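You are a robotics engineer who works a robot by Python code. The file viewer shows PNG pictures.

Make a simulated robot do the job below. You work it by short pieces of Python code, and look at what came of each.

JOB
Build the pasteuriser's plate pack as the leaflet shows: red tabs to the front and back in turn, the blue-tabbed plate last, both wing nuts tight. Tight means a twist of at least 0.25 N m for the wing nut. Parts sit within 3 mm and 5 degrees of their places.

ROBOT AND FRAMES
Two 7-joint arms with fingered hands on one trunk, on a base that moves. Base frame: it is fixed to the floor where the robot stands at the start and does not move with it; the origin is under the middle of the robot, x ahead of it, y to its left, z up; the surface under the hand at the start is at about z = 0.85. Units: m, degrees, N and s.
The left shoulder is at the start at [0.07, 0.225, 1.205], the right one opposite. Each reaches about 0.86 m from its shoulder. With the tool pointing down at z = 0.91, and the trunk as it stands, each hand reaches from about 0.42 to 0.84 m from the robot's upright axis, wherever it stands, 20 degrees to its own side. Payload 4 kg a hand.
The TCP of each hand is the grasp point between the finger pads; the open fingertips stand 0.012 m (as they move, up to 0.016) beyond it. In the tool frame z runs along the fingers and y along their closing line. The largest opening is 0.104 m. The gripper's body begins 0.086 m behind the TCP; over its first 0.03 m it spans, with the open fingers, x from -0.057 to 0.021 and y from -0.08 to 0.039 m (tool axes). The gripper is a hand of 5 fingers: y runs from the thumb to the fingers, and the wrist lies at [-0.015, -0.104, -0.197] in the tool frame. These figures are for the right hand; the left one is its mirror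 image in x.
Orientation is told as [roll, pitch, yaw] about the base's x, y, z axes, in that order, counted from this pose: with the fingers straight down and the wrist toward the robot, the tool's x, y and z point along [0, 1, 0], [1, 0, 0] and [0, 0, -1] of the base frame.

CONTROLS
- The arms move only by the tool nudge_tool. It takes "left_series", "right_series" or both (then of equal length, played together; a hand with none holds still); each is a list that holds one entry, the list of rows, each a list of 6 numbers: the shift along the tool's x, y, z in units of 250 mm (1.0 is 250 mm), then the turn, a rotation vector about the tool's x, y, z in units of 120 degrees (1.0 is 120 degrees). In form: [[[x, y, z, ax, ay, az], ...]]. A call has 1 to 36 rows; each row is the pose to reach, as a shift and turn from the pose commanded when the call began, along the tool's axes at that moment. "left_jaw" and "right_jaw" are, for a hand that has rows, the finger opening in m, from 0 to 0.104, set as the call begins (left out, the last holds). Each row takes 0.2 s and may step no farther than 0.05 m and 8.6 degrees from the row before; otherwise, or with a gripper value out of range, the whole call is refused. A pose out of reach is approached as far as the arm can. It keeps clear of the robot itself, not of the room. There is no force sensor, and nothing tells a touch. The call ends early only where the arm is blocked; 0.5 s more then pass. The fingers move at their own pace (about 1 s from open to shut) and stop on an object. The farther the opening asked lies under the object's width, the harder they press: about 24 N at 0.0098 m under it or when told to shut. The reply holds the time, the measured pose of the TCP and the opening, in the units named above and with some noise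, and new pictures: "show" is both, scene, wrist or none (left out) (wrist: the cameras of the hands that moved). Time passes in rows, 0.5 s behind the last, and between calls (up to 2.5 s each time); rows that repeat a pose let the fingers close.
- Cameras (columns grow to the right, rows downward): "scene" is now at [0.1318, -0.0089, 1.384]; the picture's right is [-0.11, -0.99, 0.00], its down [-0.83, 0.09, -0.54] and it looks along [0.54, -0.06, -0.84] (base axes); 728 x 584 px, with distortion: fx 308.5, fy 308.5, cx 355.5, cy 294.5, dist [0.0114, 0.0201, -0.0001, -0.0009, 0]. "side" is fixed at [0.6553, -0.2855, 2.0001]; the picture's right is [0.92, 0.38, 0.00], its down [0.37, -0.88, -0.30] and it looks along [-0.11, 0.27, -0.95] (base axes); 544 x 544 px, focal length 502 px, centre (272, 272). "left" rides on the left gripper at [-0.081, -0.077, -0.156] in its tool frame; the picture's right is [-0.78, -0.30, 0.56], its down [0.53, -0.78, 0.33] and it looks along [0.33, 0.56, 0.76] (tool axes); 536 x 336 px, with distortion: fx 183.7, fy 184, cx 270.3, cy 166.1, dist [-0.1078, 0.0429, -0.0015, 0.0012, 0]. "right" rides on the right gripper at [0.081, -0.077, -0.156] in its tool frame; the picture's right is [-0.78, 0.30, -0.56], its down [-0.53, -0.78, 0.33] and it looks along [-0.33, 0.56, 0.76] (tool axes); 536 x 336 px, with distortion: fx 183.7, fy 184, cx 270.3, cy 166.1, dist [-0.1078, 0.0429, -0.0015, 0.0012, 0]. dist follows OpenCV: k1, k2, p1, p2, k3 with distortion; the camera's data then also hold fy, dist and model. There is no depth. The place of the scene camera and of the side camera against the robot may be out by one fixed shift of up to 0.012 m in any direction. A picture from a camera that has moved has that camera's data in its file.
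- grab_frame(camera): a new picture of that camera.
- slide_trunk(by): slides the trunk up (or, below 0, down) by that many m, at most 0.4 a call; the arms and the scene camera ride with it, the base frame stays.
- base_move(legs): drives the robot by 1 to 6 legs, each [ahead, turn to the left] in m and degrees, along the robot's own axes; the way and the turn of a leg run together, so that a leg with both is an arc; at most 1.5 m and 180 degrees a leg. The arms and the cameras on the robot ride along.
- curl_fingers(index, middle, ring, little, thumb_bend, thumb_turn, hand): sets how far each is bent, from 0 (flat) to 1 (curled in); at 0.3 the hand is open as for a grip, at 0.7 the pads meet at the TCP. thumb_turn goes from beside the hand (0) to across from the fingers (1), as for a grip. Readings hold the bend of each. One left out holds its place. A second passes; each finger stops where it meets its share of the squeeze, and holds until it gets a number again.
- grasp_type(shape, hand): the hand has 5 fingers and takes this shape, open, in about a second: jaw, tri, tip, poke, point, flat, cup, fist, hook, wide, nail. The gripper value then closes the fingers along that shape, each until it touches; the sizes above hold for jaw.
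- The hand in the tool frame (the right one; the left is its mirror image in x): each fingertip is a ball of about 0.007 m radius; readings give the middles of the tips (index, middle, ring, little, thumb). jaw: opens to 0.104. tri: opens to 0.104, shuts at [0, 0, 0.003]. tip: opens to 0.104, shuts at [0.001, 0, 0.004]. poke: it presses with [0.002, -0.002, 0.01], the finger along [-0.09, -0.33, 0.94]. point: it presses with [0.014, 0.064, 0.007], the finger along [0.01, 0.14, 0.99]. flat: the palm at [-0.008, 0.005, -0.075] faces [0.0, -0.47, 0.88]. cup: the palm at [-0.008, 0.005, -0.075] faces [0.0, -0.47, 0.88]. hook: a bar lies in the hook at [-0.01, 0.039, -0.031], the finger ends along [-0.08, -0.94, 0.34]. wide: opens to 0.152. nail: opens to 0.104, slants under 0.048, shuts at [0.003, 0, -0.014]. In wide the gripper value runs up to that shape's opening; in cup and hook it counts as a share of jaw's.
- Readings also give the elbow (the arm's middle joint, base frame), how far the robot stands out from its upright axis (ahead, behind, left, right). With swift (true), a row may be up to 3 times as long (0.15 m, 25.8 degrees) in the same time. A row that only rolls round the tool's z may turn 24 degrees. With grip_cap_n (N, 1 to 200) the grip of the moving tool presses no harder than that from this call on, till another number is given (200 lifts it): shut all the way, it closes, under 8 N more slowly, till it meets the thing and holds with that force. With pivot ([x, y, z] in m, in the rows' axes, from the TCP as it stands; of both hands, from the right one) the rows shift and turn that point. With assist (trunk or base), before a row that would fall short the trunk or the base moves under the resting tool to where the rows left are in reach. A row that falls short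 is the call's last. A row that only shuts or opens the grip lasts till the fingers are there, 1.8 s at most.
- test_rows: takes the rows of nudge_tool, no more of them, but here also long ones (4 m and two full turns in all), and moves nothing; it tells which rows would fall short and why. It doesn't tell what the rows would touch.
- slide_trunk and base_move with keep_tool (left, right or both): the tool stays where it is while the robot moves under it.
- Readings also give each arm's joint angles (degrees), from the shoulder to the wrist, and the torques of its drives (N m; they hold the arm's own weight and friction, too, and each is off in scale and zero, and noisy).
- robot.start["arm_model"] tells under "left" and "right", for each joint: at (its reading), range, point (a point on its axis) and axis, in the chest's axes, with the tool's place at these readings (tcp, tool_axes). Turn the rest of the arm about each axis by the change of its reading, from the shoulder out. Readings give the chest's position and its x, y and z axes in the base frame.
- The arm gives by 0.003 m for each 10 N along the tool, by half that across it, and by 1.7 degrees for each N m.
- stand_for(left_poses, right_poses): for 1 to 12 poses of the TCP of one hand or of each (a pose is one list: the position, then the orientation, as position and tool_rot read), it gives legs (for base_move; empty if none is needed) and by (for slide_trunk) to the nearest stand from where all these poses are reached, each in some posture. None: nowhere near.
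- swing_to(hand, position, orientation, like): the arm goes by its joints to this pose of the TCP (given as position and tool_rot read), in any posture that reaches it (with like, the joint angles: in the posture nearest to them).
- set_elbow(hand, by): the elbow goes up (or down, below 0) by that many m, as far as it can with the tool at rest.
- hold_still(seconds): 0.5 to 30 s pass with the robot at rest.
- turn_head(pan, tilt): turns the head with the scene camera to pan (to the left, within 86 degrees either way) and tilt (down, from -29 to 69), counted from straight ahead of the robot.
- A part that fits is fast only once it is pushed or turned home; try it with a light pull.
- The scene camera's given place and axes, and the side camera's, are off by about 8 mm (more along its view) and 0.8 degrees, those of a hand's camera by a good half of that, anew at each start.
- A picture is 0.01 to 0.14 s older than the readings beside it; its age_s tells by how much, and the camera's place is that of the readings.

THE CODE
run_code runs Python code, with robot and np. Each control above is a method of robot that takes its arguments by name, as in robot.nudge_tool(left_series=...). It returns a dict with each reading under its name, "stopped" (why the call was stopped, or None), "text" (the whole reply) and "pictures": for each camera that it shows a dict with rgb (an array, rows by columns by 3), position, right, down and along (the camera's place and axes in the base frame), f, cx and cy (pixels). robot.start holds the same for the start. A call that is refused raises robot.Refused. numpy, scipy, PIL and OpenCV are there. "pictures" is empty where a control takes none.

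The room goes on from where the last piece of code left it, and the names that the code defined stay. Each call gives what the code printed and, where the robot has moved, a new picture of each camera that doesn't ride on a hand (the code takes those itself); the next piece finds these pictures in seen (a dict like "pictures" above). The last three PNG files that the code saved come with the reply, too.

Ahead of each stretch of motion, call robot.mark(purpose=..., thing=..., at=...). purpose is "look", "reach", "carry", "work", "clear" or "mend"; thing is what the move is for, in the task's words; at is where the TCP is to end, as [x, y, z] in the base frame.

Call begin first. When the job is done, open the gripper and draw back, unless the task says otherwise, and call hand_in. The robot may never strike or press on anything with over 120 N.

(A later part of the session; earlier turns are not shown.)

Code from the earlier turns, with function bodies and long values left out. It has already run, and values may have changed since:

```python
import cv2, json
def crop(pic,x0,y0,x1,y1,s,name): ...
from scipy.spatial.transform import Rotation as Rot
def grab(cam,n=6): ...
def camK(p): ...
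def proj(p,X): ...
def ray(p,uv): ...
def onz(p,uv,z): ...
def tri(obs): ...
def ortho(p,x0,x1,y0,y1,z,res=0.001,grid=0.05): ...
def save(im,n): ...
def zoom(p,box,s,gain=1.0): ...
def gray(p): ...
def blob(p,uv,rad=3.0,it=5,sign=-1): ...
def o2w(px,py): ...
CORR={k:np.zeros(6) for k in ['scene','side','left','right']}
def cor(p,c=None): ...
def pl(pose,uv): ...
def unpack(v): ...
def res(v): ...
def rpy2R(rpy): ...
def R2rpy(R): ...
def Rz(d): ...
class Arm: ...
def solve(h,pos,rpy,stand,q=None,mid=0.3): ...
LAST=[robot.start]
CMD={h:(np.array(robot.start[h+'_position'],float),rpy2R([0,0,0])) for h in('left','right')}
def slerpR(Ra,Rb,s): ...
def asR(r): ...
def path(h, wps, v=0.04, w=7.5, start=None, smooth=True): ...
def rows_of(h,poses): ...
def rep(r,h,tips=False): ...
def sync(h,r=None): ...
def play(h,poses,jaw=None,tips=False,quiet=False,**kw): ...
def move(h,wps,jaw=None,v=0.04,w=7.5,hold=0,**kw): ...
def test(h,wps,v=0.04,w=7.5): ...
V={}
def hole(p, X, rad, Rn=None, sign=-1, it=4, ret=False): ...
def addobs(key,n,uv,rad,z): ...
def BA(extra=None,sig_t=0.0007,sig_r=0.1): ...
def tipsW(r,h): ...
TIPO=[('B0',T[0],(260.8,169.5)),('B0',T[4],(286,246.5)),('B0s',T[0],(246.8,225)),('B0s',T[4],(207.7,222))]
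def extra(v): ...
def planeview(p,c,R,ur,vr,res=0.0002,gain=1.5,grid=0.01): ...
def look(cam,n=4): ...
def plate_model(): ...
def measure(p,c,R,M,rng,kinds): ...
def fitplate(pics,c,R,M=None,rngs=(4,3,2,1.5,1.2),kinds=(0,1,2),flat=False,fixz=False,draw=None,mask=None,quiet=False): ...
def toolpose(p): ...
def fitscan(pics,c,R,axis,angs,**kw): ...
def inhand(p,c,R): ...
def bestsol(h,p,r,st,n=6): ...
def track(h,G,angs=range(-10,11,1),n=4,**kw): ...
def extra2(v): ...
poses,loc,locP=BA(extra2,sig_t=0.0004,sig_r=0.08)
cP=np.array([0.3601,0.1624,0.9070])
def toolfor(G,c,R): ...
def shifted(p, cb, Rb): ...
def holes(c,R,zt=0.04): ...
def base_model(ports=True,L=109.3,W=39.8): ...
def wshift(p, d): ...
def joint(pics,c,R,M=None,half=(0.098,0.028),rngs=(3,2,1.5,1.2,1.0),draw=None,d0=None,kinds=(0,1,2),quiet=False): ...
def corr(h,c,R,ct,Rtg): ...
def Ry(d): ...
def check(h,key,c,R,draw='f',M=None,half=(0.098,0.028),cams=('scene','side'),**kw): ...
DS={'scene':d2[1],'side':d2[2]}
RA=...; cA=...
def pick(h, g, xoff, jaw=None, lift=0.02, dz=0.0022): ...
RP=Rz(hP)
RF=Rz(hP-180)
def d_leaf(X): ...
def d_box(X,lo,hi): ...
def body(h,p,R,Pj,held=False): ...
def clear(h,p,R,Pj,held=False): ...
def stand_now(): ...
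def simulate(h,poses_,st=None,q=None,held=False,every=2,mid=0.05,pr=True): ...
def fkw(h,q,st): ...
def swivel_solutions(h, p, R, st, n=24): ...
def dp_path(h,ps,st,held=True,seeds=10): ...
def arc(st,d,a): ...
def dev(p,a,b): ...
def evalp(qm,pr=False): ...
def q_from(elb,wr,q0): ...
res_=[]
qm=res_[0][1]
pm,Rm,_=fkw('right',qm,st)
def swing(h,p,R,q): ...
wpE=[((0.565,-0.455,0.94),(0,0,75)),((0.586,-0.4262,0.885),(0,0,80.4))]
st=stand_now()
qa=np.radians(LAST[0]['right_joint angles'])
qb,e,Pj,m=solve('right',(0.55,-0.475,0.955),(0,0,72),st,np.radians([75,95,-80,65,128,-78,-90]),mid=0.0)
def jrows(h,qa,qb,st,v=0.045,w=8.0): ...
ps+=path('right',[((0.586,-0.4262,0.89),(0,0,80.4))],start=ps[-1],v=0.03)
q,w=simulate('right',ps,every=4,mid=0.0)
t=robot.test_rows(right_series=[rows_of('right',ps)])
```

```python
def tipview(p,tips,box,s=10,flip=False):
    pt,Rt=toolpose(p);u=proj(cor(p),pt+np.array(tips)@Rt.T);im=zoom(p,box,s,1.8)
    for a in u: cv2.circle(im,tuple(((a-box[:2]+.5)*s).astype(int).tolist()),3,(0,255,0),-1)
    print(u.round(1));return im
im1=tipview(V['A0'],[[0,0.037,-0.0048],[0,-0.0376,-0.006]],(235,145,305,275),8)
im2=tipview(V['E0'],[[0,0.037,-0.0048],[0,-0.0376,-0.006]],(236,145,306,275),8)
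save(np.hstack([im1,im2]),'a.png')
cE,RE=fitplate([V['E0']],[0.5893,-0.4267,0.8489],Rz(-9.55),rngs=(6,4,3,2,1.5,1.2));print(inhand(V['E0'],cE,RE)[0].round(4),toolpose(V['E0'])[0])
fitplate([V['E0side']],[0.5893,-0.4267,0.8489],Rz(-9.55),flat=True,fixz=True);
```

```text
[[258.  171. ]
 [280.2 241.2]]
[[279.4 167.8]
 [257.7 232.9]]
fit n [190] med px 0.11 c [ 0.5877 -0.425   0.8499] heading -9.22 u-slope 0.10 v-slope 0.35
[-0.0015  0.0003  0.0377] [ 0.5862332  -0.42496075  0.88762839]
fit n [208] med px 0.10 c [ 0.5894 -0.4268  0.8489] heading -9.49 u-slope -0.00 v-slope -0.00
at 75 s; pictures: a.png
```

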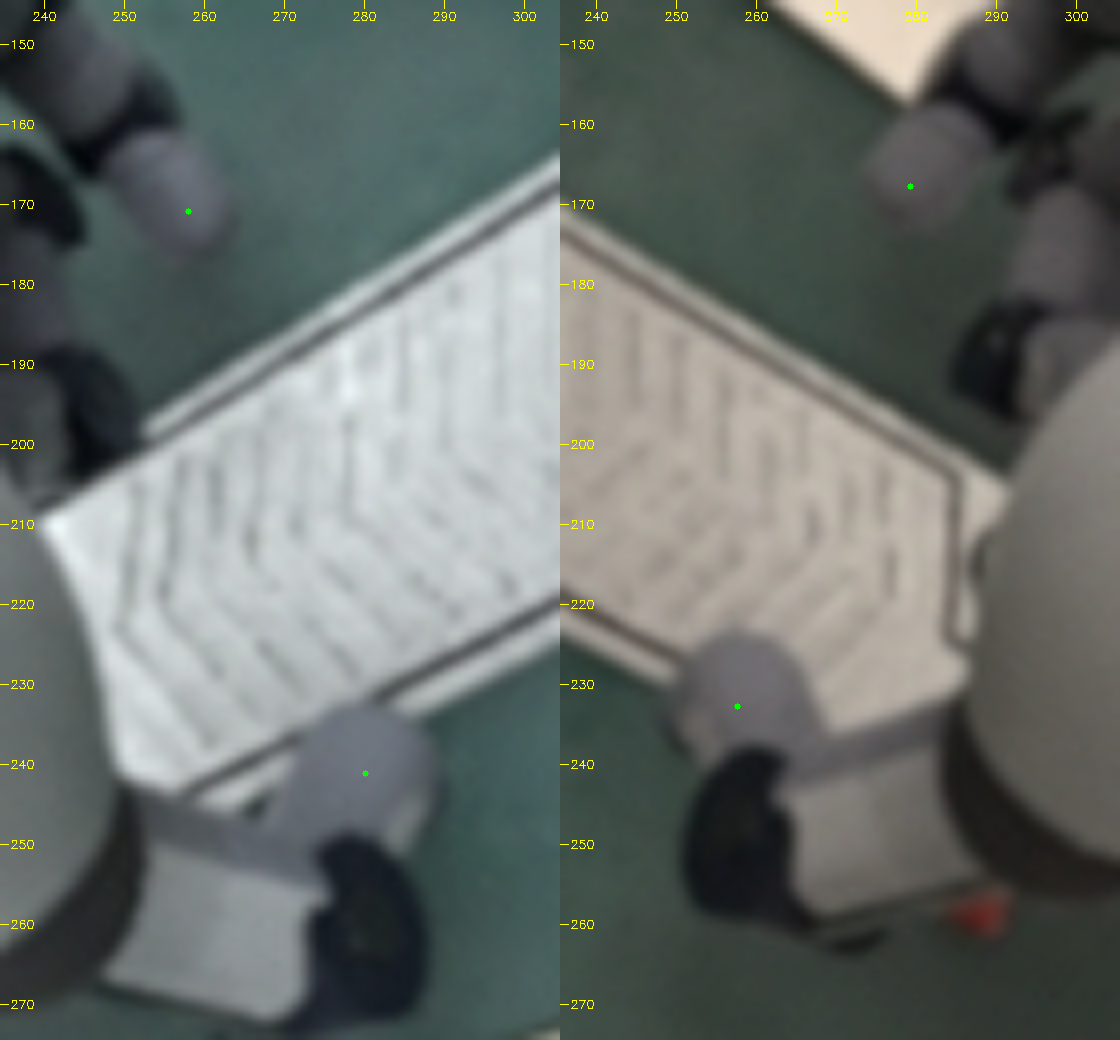

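```python
for n,rad in(('2',.0046),('4',.0055)): addobs('E0','E'+n,proj(cor(V['E0']),cE+RE@np.r_[loc[n],0])[0],rad,cE[2])
for n,rad in(('2',.0046),('4',.0055)): addobs('A0','A'+n,proj(cor(V['A0']),cA+RA@np.r_[loc[n],0])[0],rad,cA[2])
for k,uvs in(('E0',[(279.6,167.3),(257.7,231.6)]),('A0',[(258,171),(280.2,241.2)])):
    pt,Rt=toolpose(V[k])
    for tp,uv in zip([[0,0.037,-0.0048],[0,-0.0376,-0.006]],uvs): TIPO.append((k,pt+Rt@tp,uv))
oldC={k:v.copy() for k,v in CORR.items()}
poses,loc,locP=BA(extra2,sig_t=0.0008,sig_r=0.09)
for k in('scene','side','left'): CORR[k]=oldC[k]
cE,RE=fitplate([V['E0']],cE,RE);gE=inhand(V['E0'],cE,RE);print(gE[0].round(4),gE[1][:,0].round(3))
p1=pick('right',gE[0],-0.002,dz=0.0025)
V['E1']=look('right');c,R=fitplate([V['E1']],cE,RE);G=inhand(V['E1'],c,R);print(G[0].round(4))
if 0.044<LAST[0]['right_finger_gap']<0.056:
    robot.mark(purpose='carry',thing='third red-tabbed plate',at=[0.36,0.163,0.918])
    r=move('right',[(p1+[0,0,0.014],None,0.006),(p1+[0,0,0.035],None,0.012)],tips=True)
    V['E2'],c,R,G=track('right',G,draw='f')
```

```text
E0 E2 [184.8 166.2] [ 0.5039 -0.4116  0.8499] r 0.0043 75
E0 E4 [198.  187.7] [ 0.5244 -0.4281  0.8499] r 0.0052 66
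A0 A2 [351.8 164.8] [0.4089 0.3602 0.8495] r 0.0045 80
A0 A4 [323.9 167.4] [0.4297 0.3441 0.8495] r 0.0052 85
px 0.052 0.59
scene [ 3.3 -4.4  2.8] [ 0.03 -0.06  0.34]
side [0.6 7.4 2.3] [ 0.17 -0.    0.07]
left [ 1.1  1.  12.3] [-0.32  0.27  0.1 ]
right [1.8 3.5 1.6] [ 0.18 -0.24 -0.01]
A [0.4926, 0.3476, -8.6881, 0.8492]
B [0.6553, 0.2054, 171.3519, 0.8492]
C [0.8387, 0.1942, 78.2788, 0.8492]
D [0.7504, -0.2568, -97.3194, 0.8492]
E [0.5879, -0.4265, -9.6579, 0.8492]
F [0.2944, -0.2277, -9.7789, 0.8603]
G [0.7768, -0.0298, 86.0058, 0.8574]
P [0.3596, 0.1628, 80.2511, 0.9082]
[0.085 0.062 0.013] sd [0.0009 0.0011 0.0011 0.001  0.     0.0001 0.     0.0007 0.0005 0.0019
 0.0006 0.0005 0.002 ]
A0 [ 0.3 -0.2 -0.1] [-0.01 -0.01 -0.  ]; B0 [ 1.  -0.4  0.5] [-0.02  0.01 -0.01]; B0s [-0.  -0.2  0. ] [-0.03  0.01 -0.01]; B11 [-0.9 -0.1 -1.1] [0.05 0.03 0.02]; E0 [-0.   0.2  0. ] [ 0.01 -0.   -0.  ]; Sleft [ 0.  -0.1  0.9] [-0.09 -0.01  0.02]; Sright [ 0.1 -0.   0.1] [ 0.01 -0.02 -0.  ]; Sscene [-0.  -0.2 -0.1] [-0.03  0.01 -0.  ]; Sside [0. 0. 0.] [0. 0. 0.]; 
fit n [190] med px 0.11 c [ 0.5878 -0.426   0.8499] heading -9.32 u-slope 0.05 v-slope 0.31
[-0.0017 -0.0006  0.0377] [-1.  0. -0.]
t 76.0 right pos [ 0.5859 -0.4255  0.8525] rot [-0.2, 0.1, 80.4] gap 0.0601 err mm [0.3 1.2 2.7] deg [-0.1 -0.2  0. ] stopped None
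   q [70.6, 89.3, -104.4, 59.0, 149.2, -67.7, -108.6] elbow [0.3183, -0.4636, 1.1949] chest [-0.0013, 0.0002, 1.206] tq [3.53, 1.38, 5.32, 1.61, 0.16, 0.68, -0.23]
   bend [0.51, 0.93, 0.95, 0.96, 0.38, 1.0] tips [[-0.0004, 0.0369, -0.005], [-0.008, -0.0045, -0.0468], [-0.0251, -0.0073, -0.0545], [-0.0359, -0.0081, -0.0618], [-0.0005, -0.0379, -0.0058]]
t 77.5 right pos [ 0.5859 -0.4271  0.8463] rot [0.1, 0.2, 80.6] gap 0.0145 err mm [ 0.3 -0.4 -0. ] deg [-0.2  0.1  0.2] stopped None
   q [69.9, 88.7, -104.9, 58.4, 150.3, -67.4, -109.6] elbow [0.3212, -0.4657, 1.1917] chest [0.0011, -0.0003, 1.2051] tq [4.66, 3.08, 7.44, 1.03, 0.5, 0.09, -0.28]
   bend [0.74, 0.93, 0.95, 0.97, 0.5, 1.0] tips [[0.0031, 0.0114, -0.0143], [-0.008, -0.0045, -0.0468], [-0.0255, -0.0067, -0.0562], [-0.0359, -0.0081, -0.0618], [0.0025, -0.0173, -0.0144]]
fit n [154] med px 0.11 c [ 0.5877 -0.4239  0.8507] heading -9.52 u-slope 0.44 v-slope 0.50
[-0.001   0.0025 -0.0049]
at 78 s; pictures: scene, side
```

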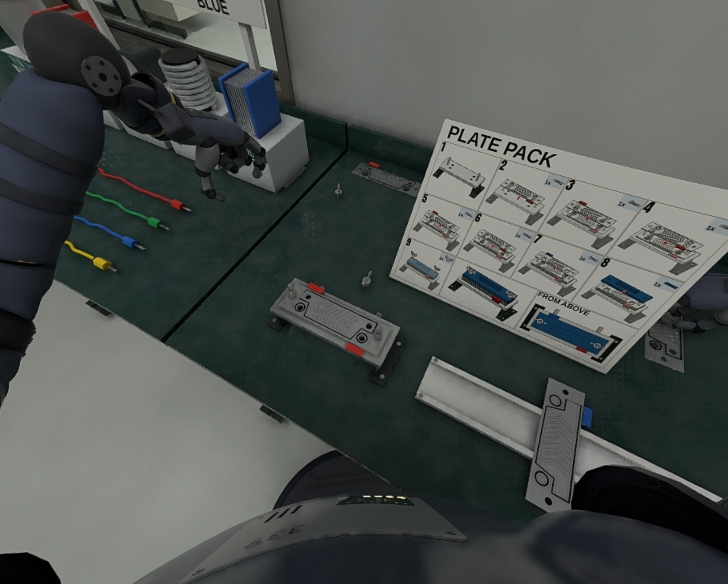

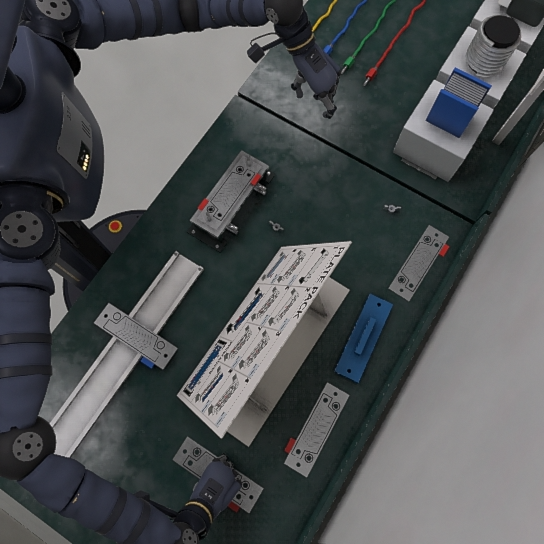

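```python
robot.mark(purpose='mend',thing='third red-tabbed plate, missed pinch',at=[0.586,-0.424,0.845])
p0,Rt=CMD['right'];p1=p0+Rt@np.array([G[0][0]+0.002,G[0][1],0]);p1[2]=0.846
r=play('right',[(p0+[0,0,0.008],Rt),(p1+[0,0,0.014],Rt),(p1+[0,0,0.014],Rt),(p1+[0,0,0.012],Rt),(p1+[0,0,0.008],Rt),(p1+[0,0,0.004],Rt),(p1,Rt)],jaw=0.06,tips=True)
V['E1']=look('right');c,R=fitplate([V['E1']],c,R);G=inhand(V['E1'],c,R);print(G[0].round(4))
if abs(G[0][1])<0.003 and LAST[0]['right_finger_gap']>0.057:
    r=move('right',[(p1-[0,0,0.0035],None,0.002)],jaw=0.0,hold=3,tips=True,grip_cap_n=200)
    V['E1']=look('right');c,R=fitplate([V['E1']],c,R);G=inhand(V['E1'],c,R);print(G[0].round(4))
    if 0.044<LAST[0]['right_finger_gap']<0.056:
        robot.mark(purpose='carry',thing='third red-tabbed plate',at=[0.36,0.163,0.918])
        r=move('right',[(p1+[0,0,0.014],None,0.006),(p1+[0,0,0.035],None,0.012)],tips=True)
        V['E2'],c,R,G=track('right',G,draw='f')
```

```text
t 79.6 right pos [ 0.5851 -0.4234  0.8529] rot [-0.2, 0.2, 80.3] gap 0.0599 err mm [0.1 0.6 6.9] deg [-0.2 -0.2 -0.1] stopped None
   q [70.0, 89.3, -103.9, 59.5, 149.2, -67.1, -108.4] elbow [0.3142, -0.4665, 1.1928] chest [-0.0022, 0.0019, 1.2057] tq [0.97, 0.83, 4.03, 2.63, -0.11, 0.67, -0.26]
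   bend [0.5, 0.93, 0.95, 0.96, 0.38, 1.0] tips [[0.0, 0.037, -0.005], [-0.008, -0.0045, -0.0468], [-0.0255, -0.0067, -0.0562], [-0.0359, -0.0081, -0.0618], [-0.0002, -0.038, -0.0059]]
fit n [181] med px 0.11 c [ 0.588  -0.4249  0.8496] heading -9.47 u-slope 0.38 v-slope 0.47
[-0.0019 -0.0004  0.0013]
t 80.7 right pos [ 0.5849 -0.4229  0.8449] rot [0.0, -0.2, 80.5] gap 0.0497 err mm [-0.1  1.1  2.4] deg [ 0.2 -0.   0.1] stopped None
   q [69.1, 88.7, -104.4, 58.9, 150.7, -66.9, -109.5] elbow [0.3212, -0.4624, 1.1914] chest [-0.0012, 0.0004, 1.2054] tq [3.15, 2.45, 5.94, 0.9, 0.38, 0.32, -0.31]
   bend [0.58, 0.95, 0.97, 0.98, 0.38, 1.0] tips [[0.0013, 0.0323, -0.013], [-0.0095, -0.0034, -0.0503], [-0.025, -0.0064, -0.0578], [-0.0367, -0.0071, -0.0634], [0.0015, -0.0317, -0.0128]]
fit n [167] med px 0.10 c [ 0.5879 -0.4232  0.8512] heading -9.55 u-slope 0.34 v-slope 0.41
[-0.002   0.0002 -0.0063]
t 82.3 right pos [ 0.5852 -0.4234  0.8797] rot [0.0, 0.1, 80.5] gap 0.0501 err mm [ 0.2  0.6 -1.3] deg [-0.1  0.   0.1] stopped None
   q [72.2, 92.3, -99.8, 62.8, 143.8, -70.0, -103.5] elbow [0.3059, -0.4711, 1.1998] chest [0.0003, -0.0009, 1.2064] tq [4.23, 1.82, 8.74, 0.78, 0.66, 0.28, -0.24]
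   bend [0.59, 0.97, 0.99, 1.0, 0.38, 1.0] tips [[0.0016, 0.0306, -0.0118], [-0.0082, -0.0031, -0.0539], [-0.0249, -0.0062, -0.0612], [-0.0373, -0.0067, -0.067], [0.0015, -0.0317, -0.0128]]
fit n [166] med px 0.11 c [ 0.587  -0.4227  0.8847] heading -9.55 u-slope 3.01 v-slope 0.04
in hand [-2.1 -0.  -5.3] u axis [-0.999 -0.001 -0.05 ] n [ 0.05  -0.002 -0.999]
at 82 s; pictures: scene, side, f0.png
```

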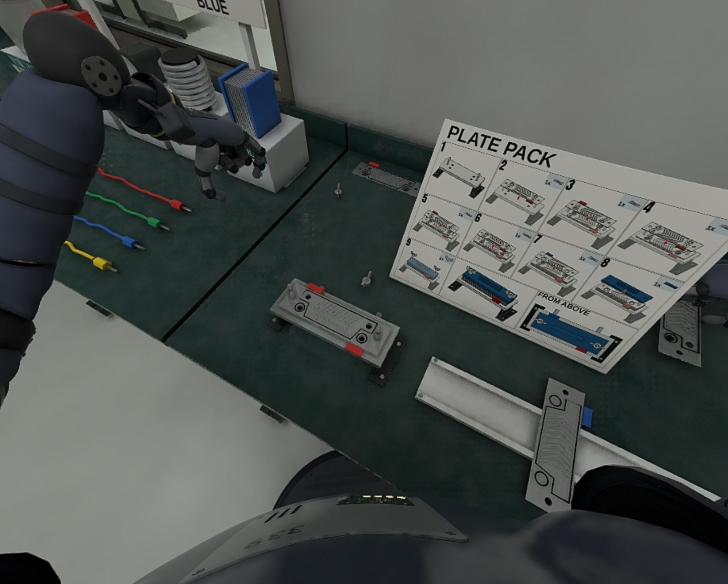

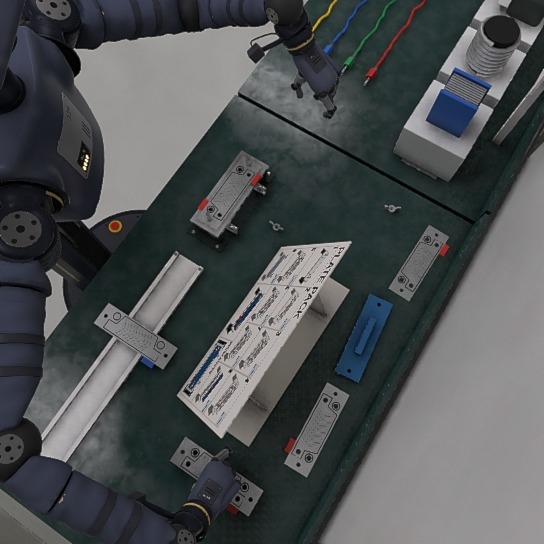

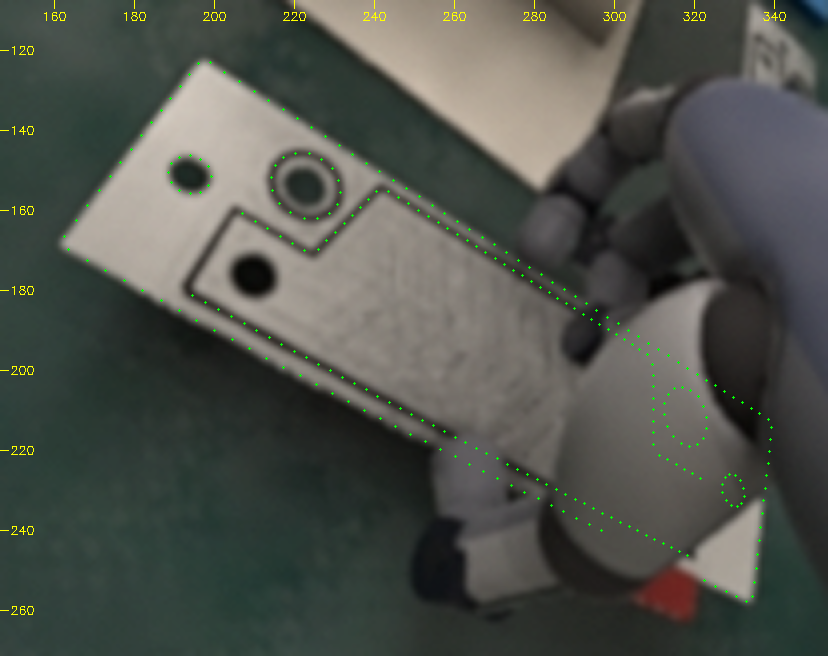

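```python
wp=[((0.565,-0.435,0.965),(0,0,72))]
q,w=simulate('right',path('right',wp,0.025),held=True,mid=0.0)
if w>25:
    r=move('right',wp,v=0.025)
    r=robot.base_move(legs=[[-0.2,0]]);LAST[0]=r;print(r['robot x, y, heading'],r['stopped'])
    def resync(h):
        p=look(h,1);pt,Rt=toolpose(p);r=LAST[0];pr=np.array(r[h+'_position']);Rr=rpy2R(r[h+'_tool_rot'])
        return (pt+pr)/2,slerpR(Rt,Rr,0.5)
    def ridden(h):
        # commanded pose after riding with the base: keep height and lean, take place and yaw from the readings
        p,R=resync(h);p0,Ra=CMD[h];D=Rot.from_matrix(R@Ra.T).as_rotvec();CMD[h]=(np.array([p[0],p[1],p0[2]]),Rz(np.degrees(D[2]))@Ra)
    ridden('left');ridden('right');rep(r,'right',True);rep(r,'left')
    V['E3'],c,R,G=track('right',G)
    pt,Rt=toolfor(G,cP+[0,0,0.053],RF@Ry(0.5));print(pt,R2rpy(Rt))
    R0_=CMD['right'][1]
    wp=[((0.375,-0.36,0.975),slerpR(R0_,Rt,0.3)),((0.39,-0.2,0.975),slerpR(R0_,Rt,0.62)),((0.39,-0.05,0.98),slerpR(R0_,Rt,0.85)),((0.365,0.13,0.975),Rt),(pt,Rt,0.015)]
    q,w=simulate('right',path('right',wp,0.035),held=True,mid=0.02)
    test('right',wp+[(pt-[0,0,0.042],Rt)],0.035)
```

```text
0 [ 0.58  -0.427  0.902] [-0.  0. 78.] err 0.000 marg 22(j5) elb [ 0.29 -0.48  1.21] {'leaf': (54, 'held'), 'wall': (115, 'held'), 'cooler': (815, 'hand1')}
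2 [ 0.57  -0.432  0.944] [-0.  0. 74.] err 0.000 marg 27(j5) elb [ 0.26 -0.49  1.22] {'leaf': (46, 'held'), 'wall': (137, 'held'), 'cooler': (822, 'hand1')}
3 [ 0.565 -0.435  0.965] [-0.  0. 72.] err 0.000 marg 29(j5) elb [ 0.25 -0.49  1.22] {'leaf': (47, 'held'), 'wall': (140, 'held'), 'cooler': (827, 'hand1')}
t 83.6 right pos [ 0.5646 -0.4378  0.9661] rot [0.1, 0.0, 71.9] gap 0.0502 err mm [-0.4 -2.8  1.1] deg [ 0.   0.1 -0.1] stopped None
   q [77.2, 103.6, -89.2, 74.2, 133.7, -73.9, -85.7] elbow [0.2468, -0.4907, 1.2186] chest [0.0004, -0.0004, 1.2021] tq [2.24, 0.97, 10.24, 1.38, 0.59, 0.4, -0.17]
[-0.178, -0.0818, 25.1] None
t 85.8 right pos [ 0.3852 -0.5195  0.9652] rot [0.1, 0.0, 72.0] gap 0.0502 err mm [ 0.1 -0.6  0.2] deg [0.  0.1 0. ] stopped None
   q [77.2, 103.5, -89.1, 74.2, 133.7, -73.9, -85.7] elbow [0.062, -0.5769, 1.2134] chest [-0.1806, -0.0853, 1.203] tq [2.26, 0.71, 10.14, 1.66, 0.59, 0.47, -0.2]
   bend [0.59, 1.0, 1.0, 1.0, 0.39, 1.0] tips [[0.0022, 0.0319, -0.0126], [-0.0092, -0.0027, -0.0577], [-0.0256, -0.0033, -0.0648], [-0.0379, -0.0052, -0.0701], [0.0015, -0.0324, -0.0119]]
t 85.8 left pos [0.2984 0.2846 1.0415] rot [0.0, -0.1, -19.9] gap 0.06 err mm [-0.   0.2  1.5] deg [-0.  -0.1 -0. ] stopped None
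   q [59.0, 30.5, -36.3, 96.0, 62.7, -88.3, -1.1] elbow [-0.0464, 0.3991, 1.065] chest [-0.1806, -0.0853, 1.203] tq [16.75, 0.51, 4.72, 1.79, 0.01, 0.8, -0.06]
fit n [153] med px 0.10 c [ 0.386  -0.5184  0.9679] heading -18.11 u-slope 2.93 v-slope 0.53
in hand [-1.   0.3 -4.7] u axis [-0.999 -0.001 -0.051] n [ 0.051 -0.011 -0.999]
[0.35996606 0.16368204 0.9553808 ] [ 3.43344673  0.61196884 -9.62866   ]
0 [ 0.383 -0.487  0.967] [ 0. -0. 67.] err 0.000 marg 33(j5) elb [ 0.05 -0.58  1.22] {'leaf': (143, 'hand1'), 'wall': (310, 'held'), 'cooler': (918, 'hand1')}
2 [ 0.379 -0.424  0.971] [ 1. -0. 57.] err 0.000 marg 38(j2) elb [ 0.04 -0.58  1.22] {'leaf': (104, 'hand1'), 'wall': (324, 'held'), 'cooler': (861, 'hand1')}
4 [ 0.375 -0.36   0.975] [ 1. -0. 47.] err 0.000 marg 31(j4) elb [ 0.04 -0.58  1.23] {'leaf': (74, 'held'), 'wall': (341, 'held'), 'cooler': (796, 'held')}
6 [ 0.381 -0.296  0.975] [ 2. -0. 37.] err 0.000 marg 23(j4) elb [ 0.08 -0.57  1.23] {'leaf': (41, 'held'), 'wall': (352, 'held'), 'cooler': (722, 'held')}
8 [ 0.387 -0.232  0.975] [ 2. -0. 27.] err 0.000 marg 18(j4) elb [ 0.13 -0.55  1.2 ] {'leaf': (37, 'held'), 'wall': (366, 'held'), 'cooler': (650, 'held')}
10 [ 0.39  -0.17   0.976] [ 2. -0. 18.] err 0.000 marg 17(j4) elb [ 0.19 -0.51  1.17] {'leaf': (53, 'held'), 'wall': (383, 'held'), 'cooler': (586, 'held')}
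12 [ 0.39  -0.11   0.978] [ 3.  0. 10.] err 0.000 marg 19(j4) elb [ 0.24 -0.46  1.15] {'leaf': (72, 'held'), 'wall': (403, 'held'), 'cooler': (528, 'held')}
14 [ 0.39 -0.05  0.98] [3. 0. 3.] err 0.000 marg 23(j6) elb [ 0.28 -0.39  1.15] {'leaf': (92, 'held'), 'wall': (420, 'hand1'), 'cooler': (473, 'held')}
16 [0.382 0.01  0.978] [ 3.  0. -1.] err 0.000 marg 19(j6) elb [ 0.3  -0.32  1.16] {'leaf': (114, 'held'), 'wall': (437, 'hand1'), 'cooler': (427, 'held')}
18 [0.373 0.07  0.977] [ 3.  0. -6.] err 0.000 marg 17(j6) elb [ 0.31 -0.25  1.17] {'leaf': (136, 'held'), 'wall': (455, 'hand1'), 'cooler': (385, 'held')}
20 [0.365 0.13  0.975] [  3.   1. -10.] err 0.000 marg 18(j6) elb [ 0.3  -0.19  1.19] {'leaf': (154, 'hand1'), 'wall': (473, 'hand1'), 'cooler': (347, 'held')}
22 [0.362 0.152 0.962] [  3.   1. -10.] err 0.000 marg 21(j6) elb [ 0.29 -0.16  1.19] {'leaf': (155, 'hand1'), 'wall': (480, 'hand1'), 'cooler': (336, 'held')}
23 [0.36  0.164 0.955] [  3.   1. -10.] err 0.000 marg 22(j6) elb [ 0.29 -0.15  1.19] {'leaf': (157, 'hand1'), 'wall': (484, 'hand1'), 'cooler': (330, 'held')}
every row is in reach
right fingertips at the last pose, as now bent (base frame): [[0.391, 0.158, 0.925], [0.355, 0.15, 0.971], [0.351, 0.134, 0.977], [0.348, 0.123, 0.981], [0.328, 0.169, 0.926]]
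at 86 s; pictures: scene, side
```

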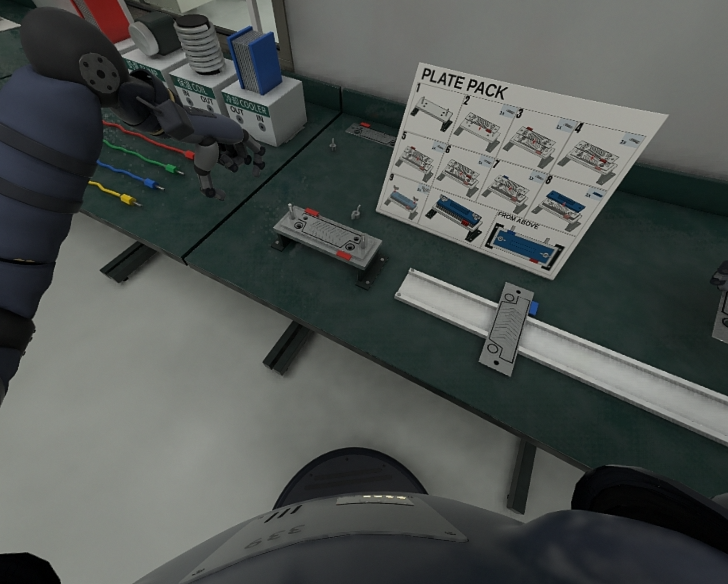

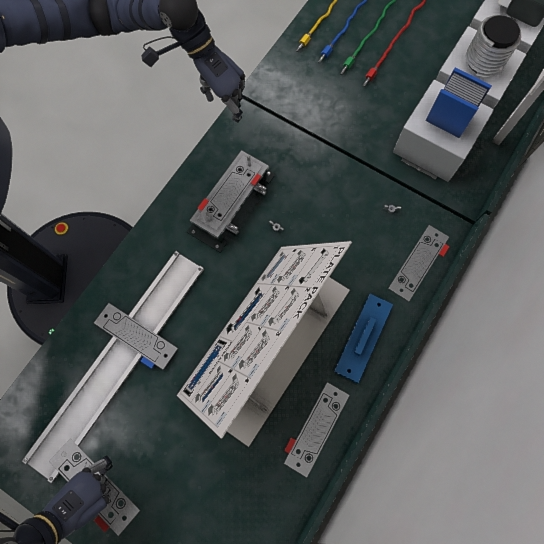

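```python
def play2(pl_,pr_,ljaw=None,rjaw=None,**kw):
    n=max(len(pl_),len(pr_));pl_=pl_+[pl_[-1]]*(n-len(pl_));pr_=pr_+[pr_[-1]]*(n-len(pr_))
    a=dict(left_series=[rows_of('left',pl_)],right_series=[rows_of('right',pr_)])
    t=robot.test_rows(**a)
    if 'every row is in reach' not in t['text']: print(t['text']);return None
    if ljaw is not None: a['left_jaw']=ljaw
    if rjaw is not None: a['right_jaw']=rjaw
    r=robot.nudge_tool(**a,**kw);LAST[0]=r;CMD['left']=pl_[-1];CMD['right']=pr_[-1];rep(r,'left');rep(r,'right',True);return r
wp=[((0.37,-0.36,0.975),slerpR(R0_,Rt,0.3)),((0.38,-0.2,0.975),slerpR(R0_,Rt,0.62)),((0.385,-0.05,0.98),slerpR(R0_,Rt,0.85)),((0.365,0.13,0.975),Rt),(pt,Rt,0.015)]
r=play2(path('left',[((0.25,0.44,1.07),(0,0,5))],0.02),path('right',wp,0.035))
if r:
    V['E4'],c,R,G=track('right',G)
    DS['scene']=np.zeros(6)
    c2,R2=check('right','E4',c,R)
    sc=cor(V['E4scene']);print('feet',onz(sc,[(263,362),(284,373),(507,507),(525,511)],0.03).round(2))
```

```text
t 91.7 left pos [0.2505 0.4415 1.0717] rot [0.1, -0.3, 4.7] gap 0.06 err mm [0.5 1.5 1.7] deg [ 0.1 -0.3 -0.3] stopped None
   q [58.0, 44.2, -28.1, 93.3, 59.7, -89.6, 6.2] elbow [-0.1125, 0.4438, 1.0924] chest [-0.1821, -0.0843, 1.2059] tq [15.81, 3.12, 4.75, 2.1, -0.1, 0.77, -0.04]
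t 91.7 right pos [0.3605 0.1629 0.9556] rot [3.4, 0.7, -9.5] gap 0.0502 err mm [ 0.5 -0.8  0.2] deg [-0.   0.1  0.1] stopped None
   q [73.3, 8.9, -77.3, 84.9, 35.8, -104.1, 101.2] elbow [0.2778, -0.1547, 1.1146] chest [-0.1821, -0.0843, 1.2059] tq [15.22, -2.75, 9.39, 4.83, -0.44, 0.32, -0.25]
   bend [0.59, 1.0, 1.0, 1.0, 0.39, 1.0] tips [[0.0023, 0.0312, -0.0118], [-0.0092, -0.0027, -0.0577], [-0.0256, -0.0033, -0.0648], [-0.0379, -0.0052, -0.0701], [0.0015, -0.0324, -0.0119]]
fit n [129] med px 0.10 c [0.3603 0.1631 0.9567] heading -99.56 u-slope -0.19 v-slope -0.08
in hand [-1.1  0.4 -4.2] u axis [-0.999 -0.002 -0.053] n [ 0.053 -0.009 -0.999]
joint c [0.3605 0.1608 0.9548] heading -99.68 u-slope -0.12 v-slope 0.05
  left hole (along+left, across+front, above tip): [-1.5 -0.7  8. ]  right hole: [-1.5 -0.7  7.6]
   right (78, 0.1, 124, 0.1) [ 0.2 -2.1 -1.9] [-0.06 -0.04 -0.05]
   scene (116, 0.1, 189, 0.11) [-1.5 -1.4 -2.2] [-0.04  0.03  0.  ]
   side (80, 0.21, 176, 0.1) [-0.1  0.4 -0.8] [-0.01  0.01 -0.01]
joint c [0.3598 0.1613 0.9563] heading -99.53 u-slope -0.36 v-slope -1.07
  left hole (along+left, across+front, above tip): [-1.2  0.4  9.9]  right hole: [-1.2 -0.1  8.8]
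feet [[ 0.29  0.52  0.03]
 [ 0.28  0.41  0.03]
 [ 0.1  -0.57  0.03]
 [ 0.11 -0.63  0.03]]
at 92 s; pictures: scene, side, f0.png, f1.png, f2.png
```

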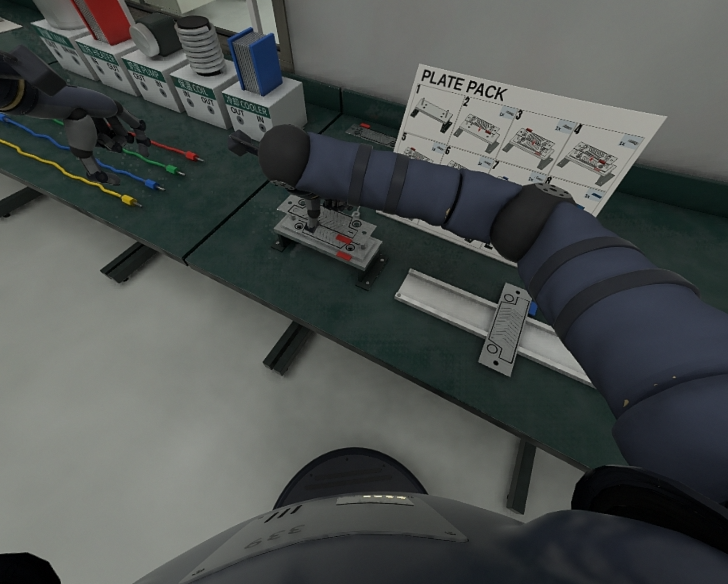

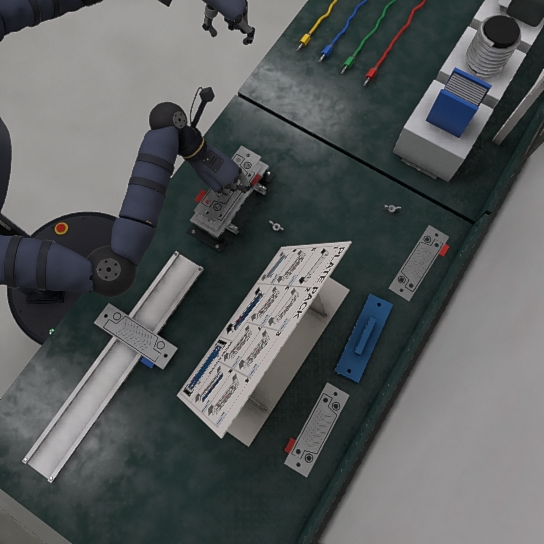

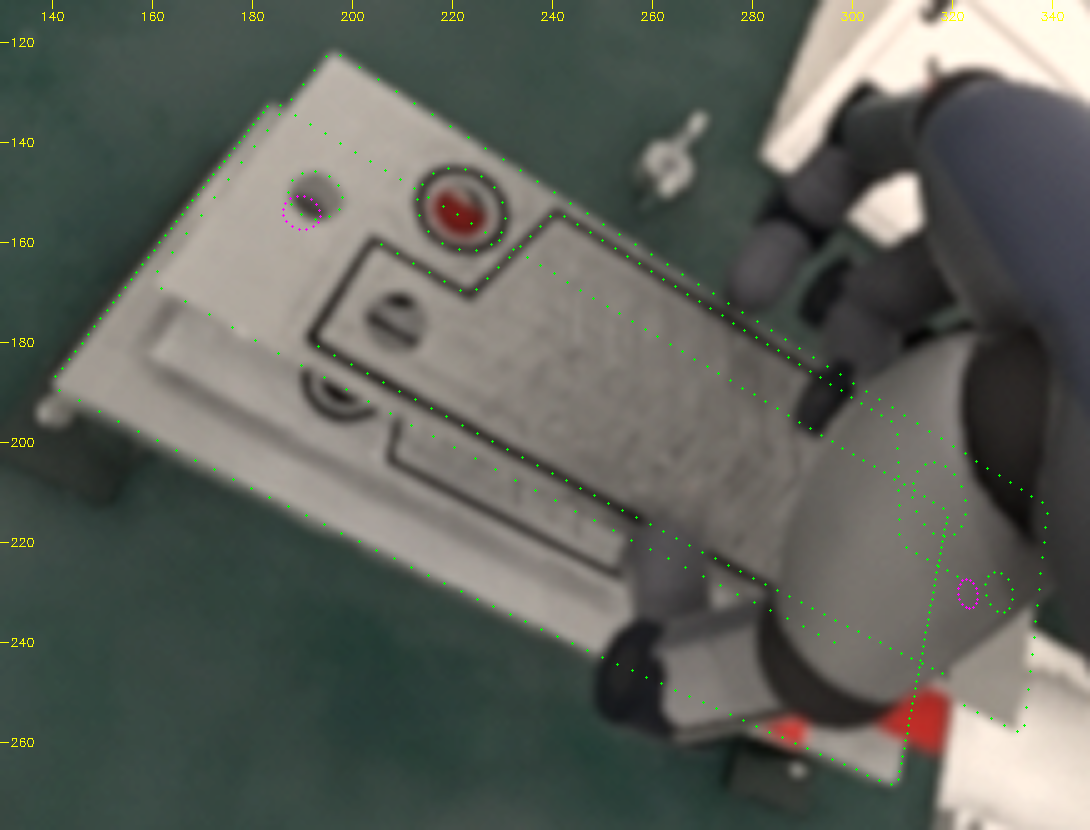

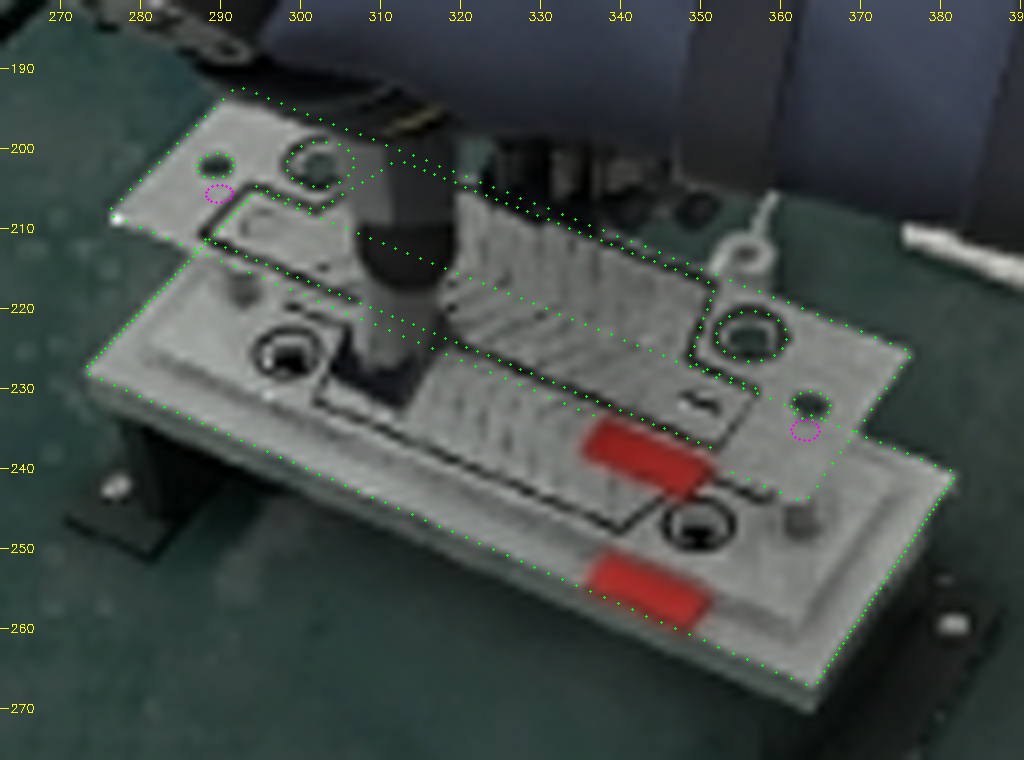

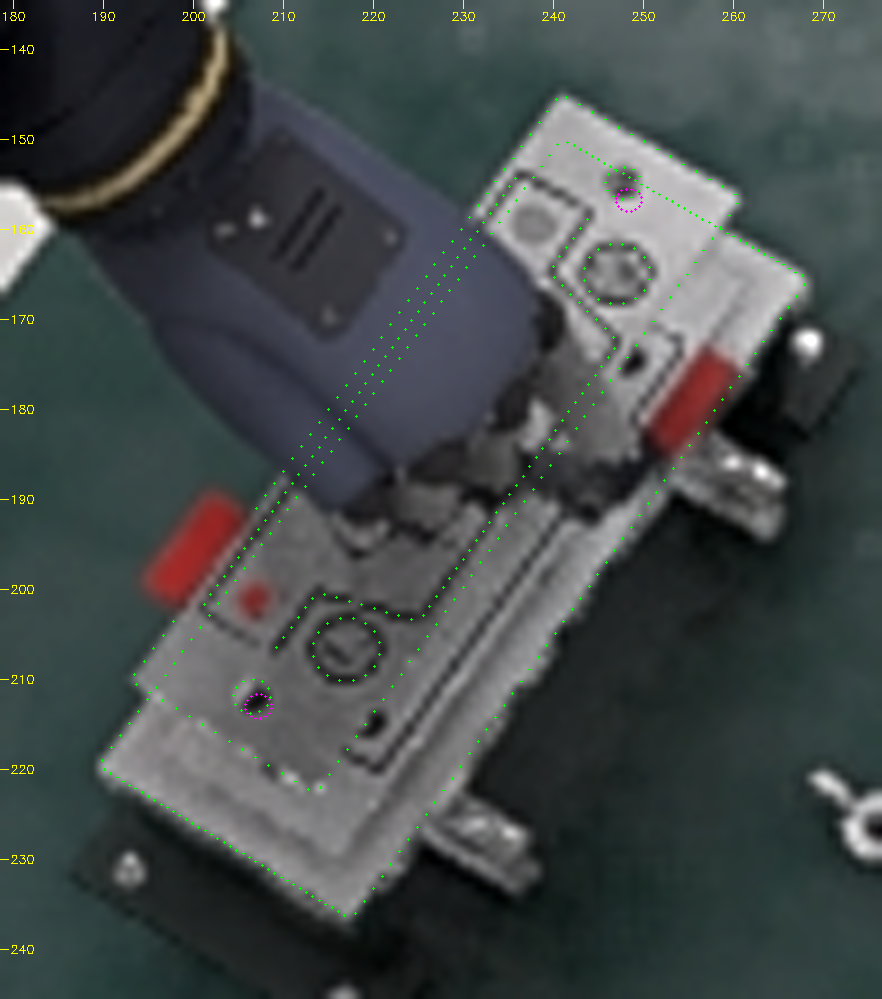

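```python
def thread(h,key,c2,R2,Rtg,M=None,half=(0.098,0.028),top=0.0,**kw):
    p1=corr(h,c2,R2,cP+[0,0,0.045+top],Rtg)
    r=move(h,[(p1[0],p1[1],0.004),(p1[0]-[0,0,0.012],None,0.003)],tips=True)
    c2,R2=check(h,key,cP+[0,0,0.033+top],Rtg,draw=None,M=M,half=half,**kw)
    ok=all(abs((c2+u*R2[:,0])[2]-(cP[2]+0.033+top))<0.0035 for u in(-.085,.085)) and np.linalg.norm((c2-cP)[:2])<0.0018
    return c2,R2,ok
def setdown(h,c2,zrel):
    p0,Rt=CMD[h];return move(h,[(p0-[0,0,c2[2]-zrel],None)],v=0.007)
def release_rows(h):
    p0,Rt=CMD[h];return [(p0,Rt),(p0+[0,0,0.003],Rt),(p0+[0,0,0.012],Rt),(p0+[0,0,0.035],Rt),(p0+[0,0,0.06],Rt)]
c2,R2,ok=thread('right','E5',c2+RP@[-0.0001,-0.0003,0],R2,RF);print(ok)
if ok:
    setdown('right',c2,0.917)
    robot.mark(purpose='clear',thing='third red-tabbed plate',at=[0.33,-0.25,1.03])
    ps=release_rows('right');ps+=path('right',[((0.36,0.08,1.0),(0,0,-3)),((0.36,-0.1,1.02),(0,0,10)),((0.31,-0.28,1.03),(0,0,25))],start=ps[-1],v=0.045)
    t=robot.test_rows(right_series=[rows_of('right',ps)]);print(t['text'][:200])
    if 'every row is in reach' in t['text']:
        r=play('right',ps,jaw=0.06,tips=True)
        V['E6s']=look('scene');V['E6d']=look('side')
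        c2,R2,_=joint([V['E6s'],V['E6d']],cP+[0,0,0.0075],RF,d0=[DS['scene'],DS['side']])
        save(zoom(V['E6s'],(260,185,400,295),8,1.6),'a.png')
```

```text
t 93.1 right pos [0.3595 0.1638 0.9402] rot [3.1, -0.3, -9.9] gap 0.0502 err mm [-0.5 -1.2  1.2] deg [ 0.1  0.1 -0.1] stopped None
   q [72.0, 8.2, -78.7, 84.1, 33.9, -103.5, 102.3] elbow [0.2733, -0.1504, 1.1044] chest [-0.182, -0.0841, 1.2059] tq [15.5, -3.25, 9.52, 4.02, -0.36, 0.3, -0.11]
   bend [0.59, 1.0, 1.0, 1.0, 0.39, 1.0] tips [[0.0023, 0.0312, -0.0118], [-0.0092, -0.0027, -0.0577], [-0.0256, -0.0033, -0.0648], [-0.0379, -0.0052, -0.0701], [0.0015, -0.0324, -0.0119]]
joint c [0.3591 0.1613 0.9419] heading -99.89 u-slope 6.70 v-slope 1.67
  left hole (along+left, across+front, above tip): [ -1.9   0.5 -15. ]  right hole: [-0.7  1.1  4.9]
   right (78, 0.1, 143, 0.11) [ 0.6 -2.4 -2.8] [-0.06 -0.03 -0.05]
   scene (105, 0.1, 180, 0.19) [-1.6 -1.6 -1.8] [-0.03  0.02  0.02]
   side (90, 0.1, 158, 0.1) [-0.1 -0.1 -0.8] [-0.01  0.   -0.01]
joint c [0.3589 0.1619 0.9412] heading -99.93 u-slope 6.74 v-slope 0.76
  left hole (along+left, across+front, above tip): [ -1.2   0.8 -15.8]  right hole: [-0.1  1.4  4.1]
False
at 93 s; pictures: scene, side
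```

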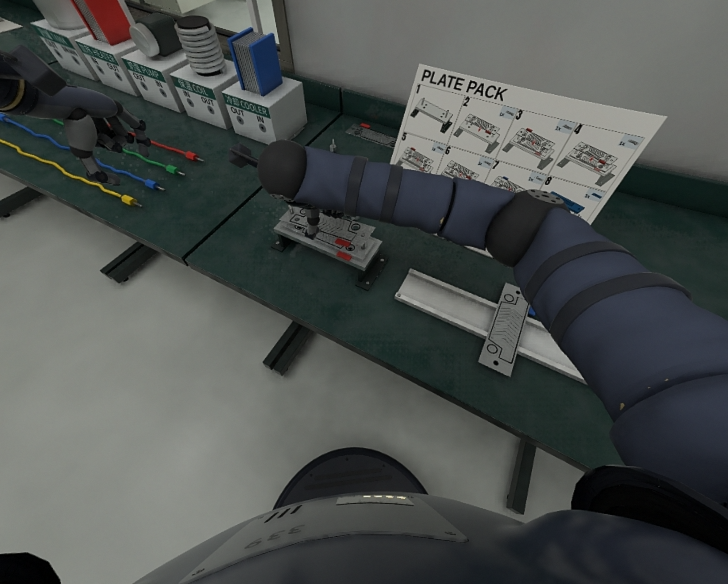

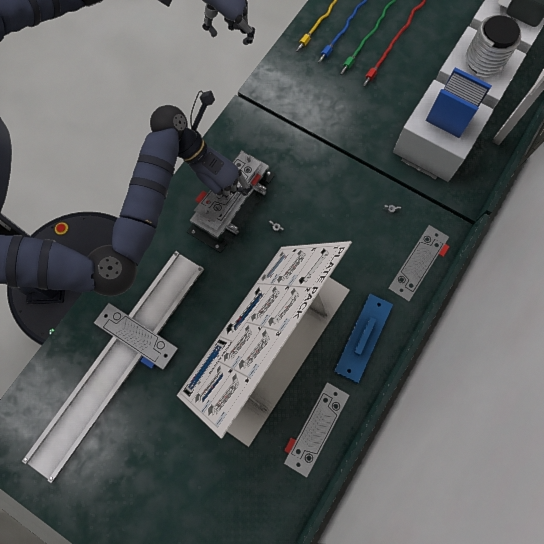

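```python
c2,R2,d2=joint([V['E5'],V['E5scene'],V['E5side']],c2,R2,d0=[np.array([0.6,-2.4,-2.8,0,0,0])/1000,DS['scene'],DS['side']],rngs=(1.5,1),draw='f')
```

```text
right (78, 0.1, 143, 0.12) [ 0.6 -2.4 -2.8] [-0.06 -0.02 -0.04]
   scene (105, 0.1, 181, 0.16) [-1.7 -1.6 -1.8] [-0.03  0.02  0.03]
   side (91, 0.17, 159, 0.1) [-0.1 -0.  -0.8] [-0.01  0.   -0.01]
joint c [0.3589 0.1619 0.9412] heading -99.92 u-slope 6.75 v-slope 0.79
  left hole (along+left, across+front, above tip): [ -1.2   0.8 -15.8]  right hole: [-0.1  1.4  4.2]
at 93 s; pictures: f0.png, f1.png, f2.png
```

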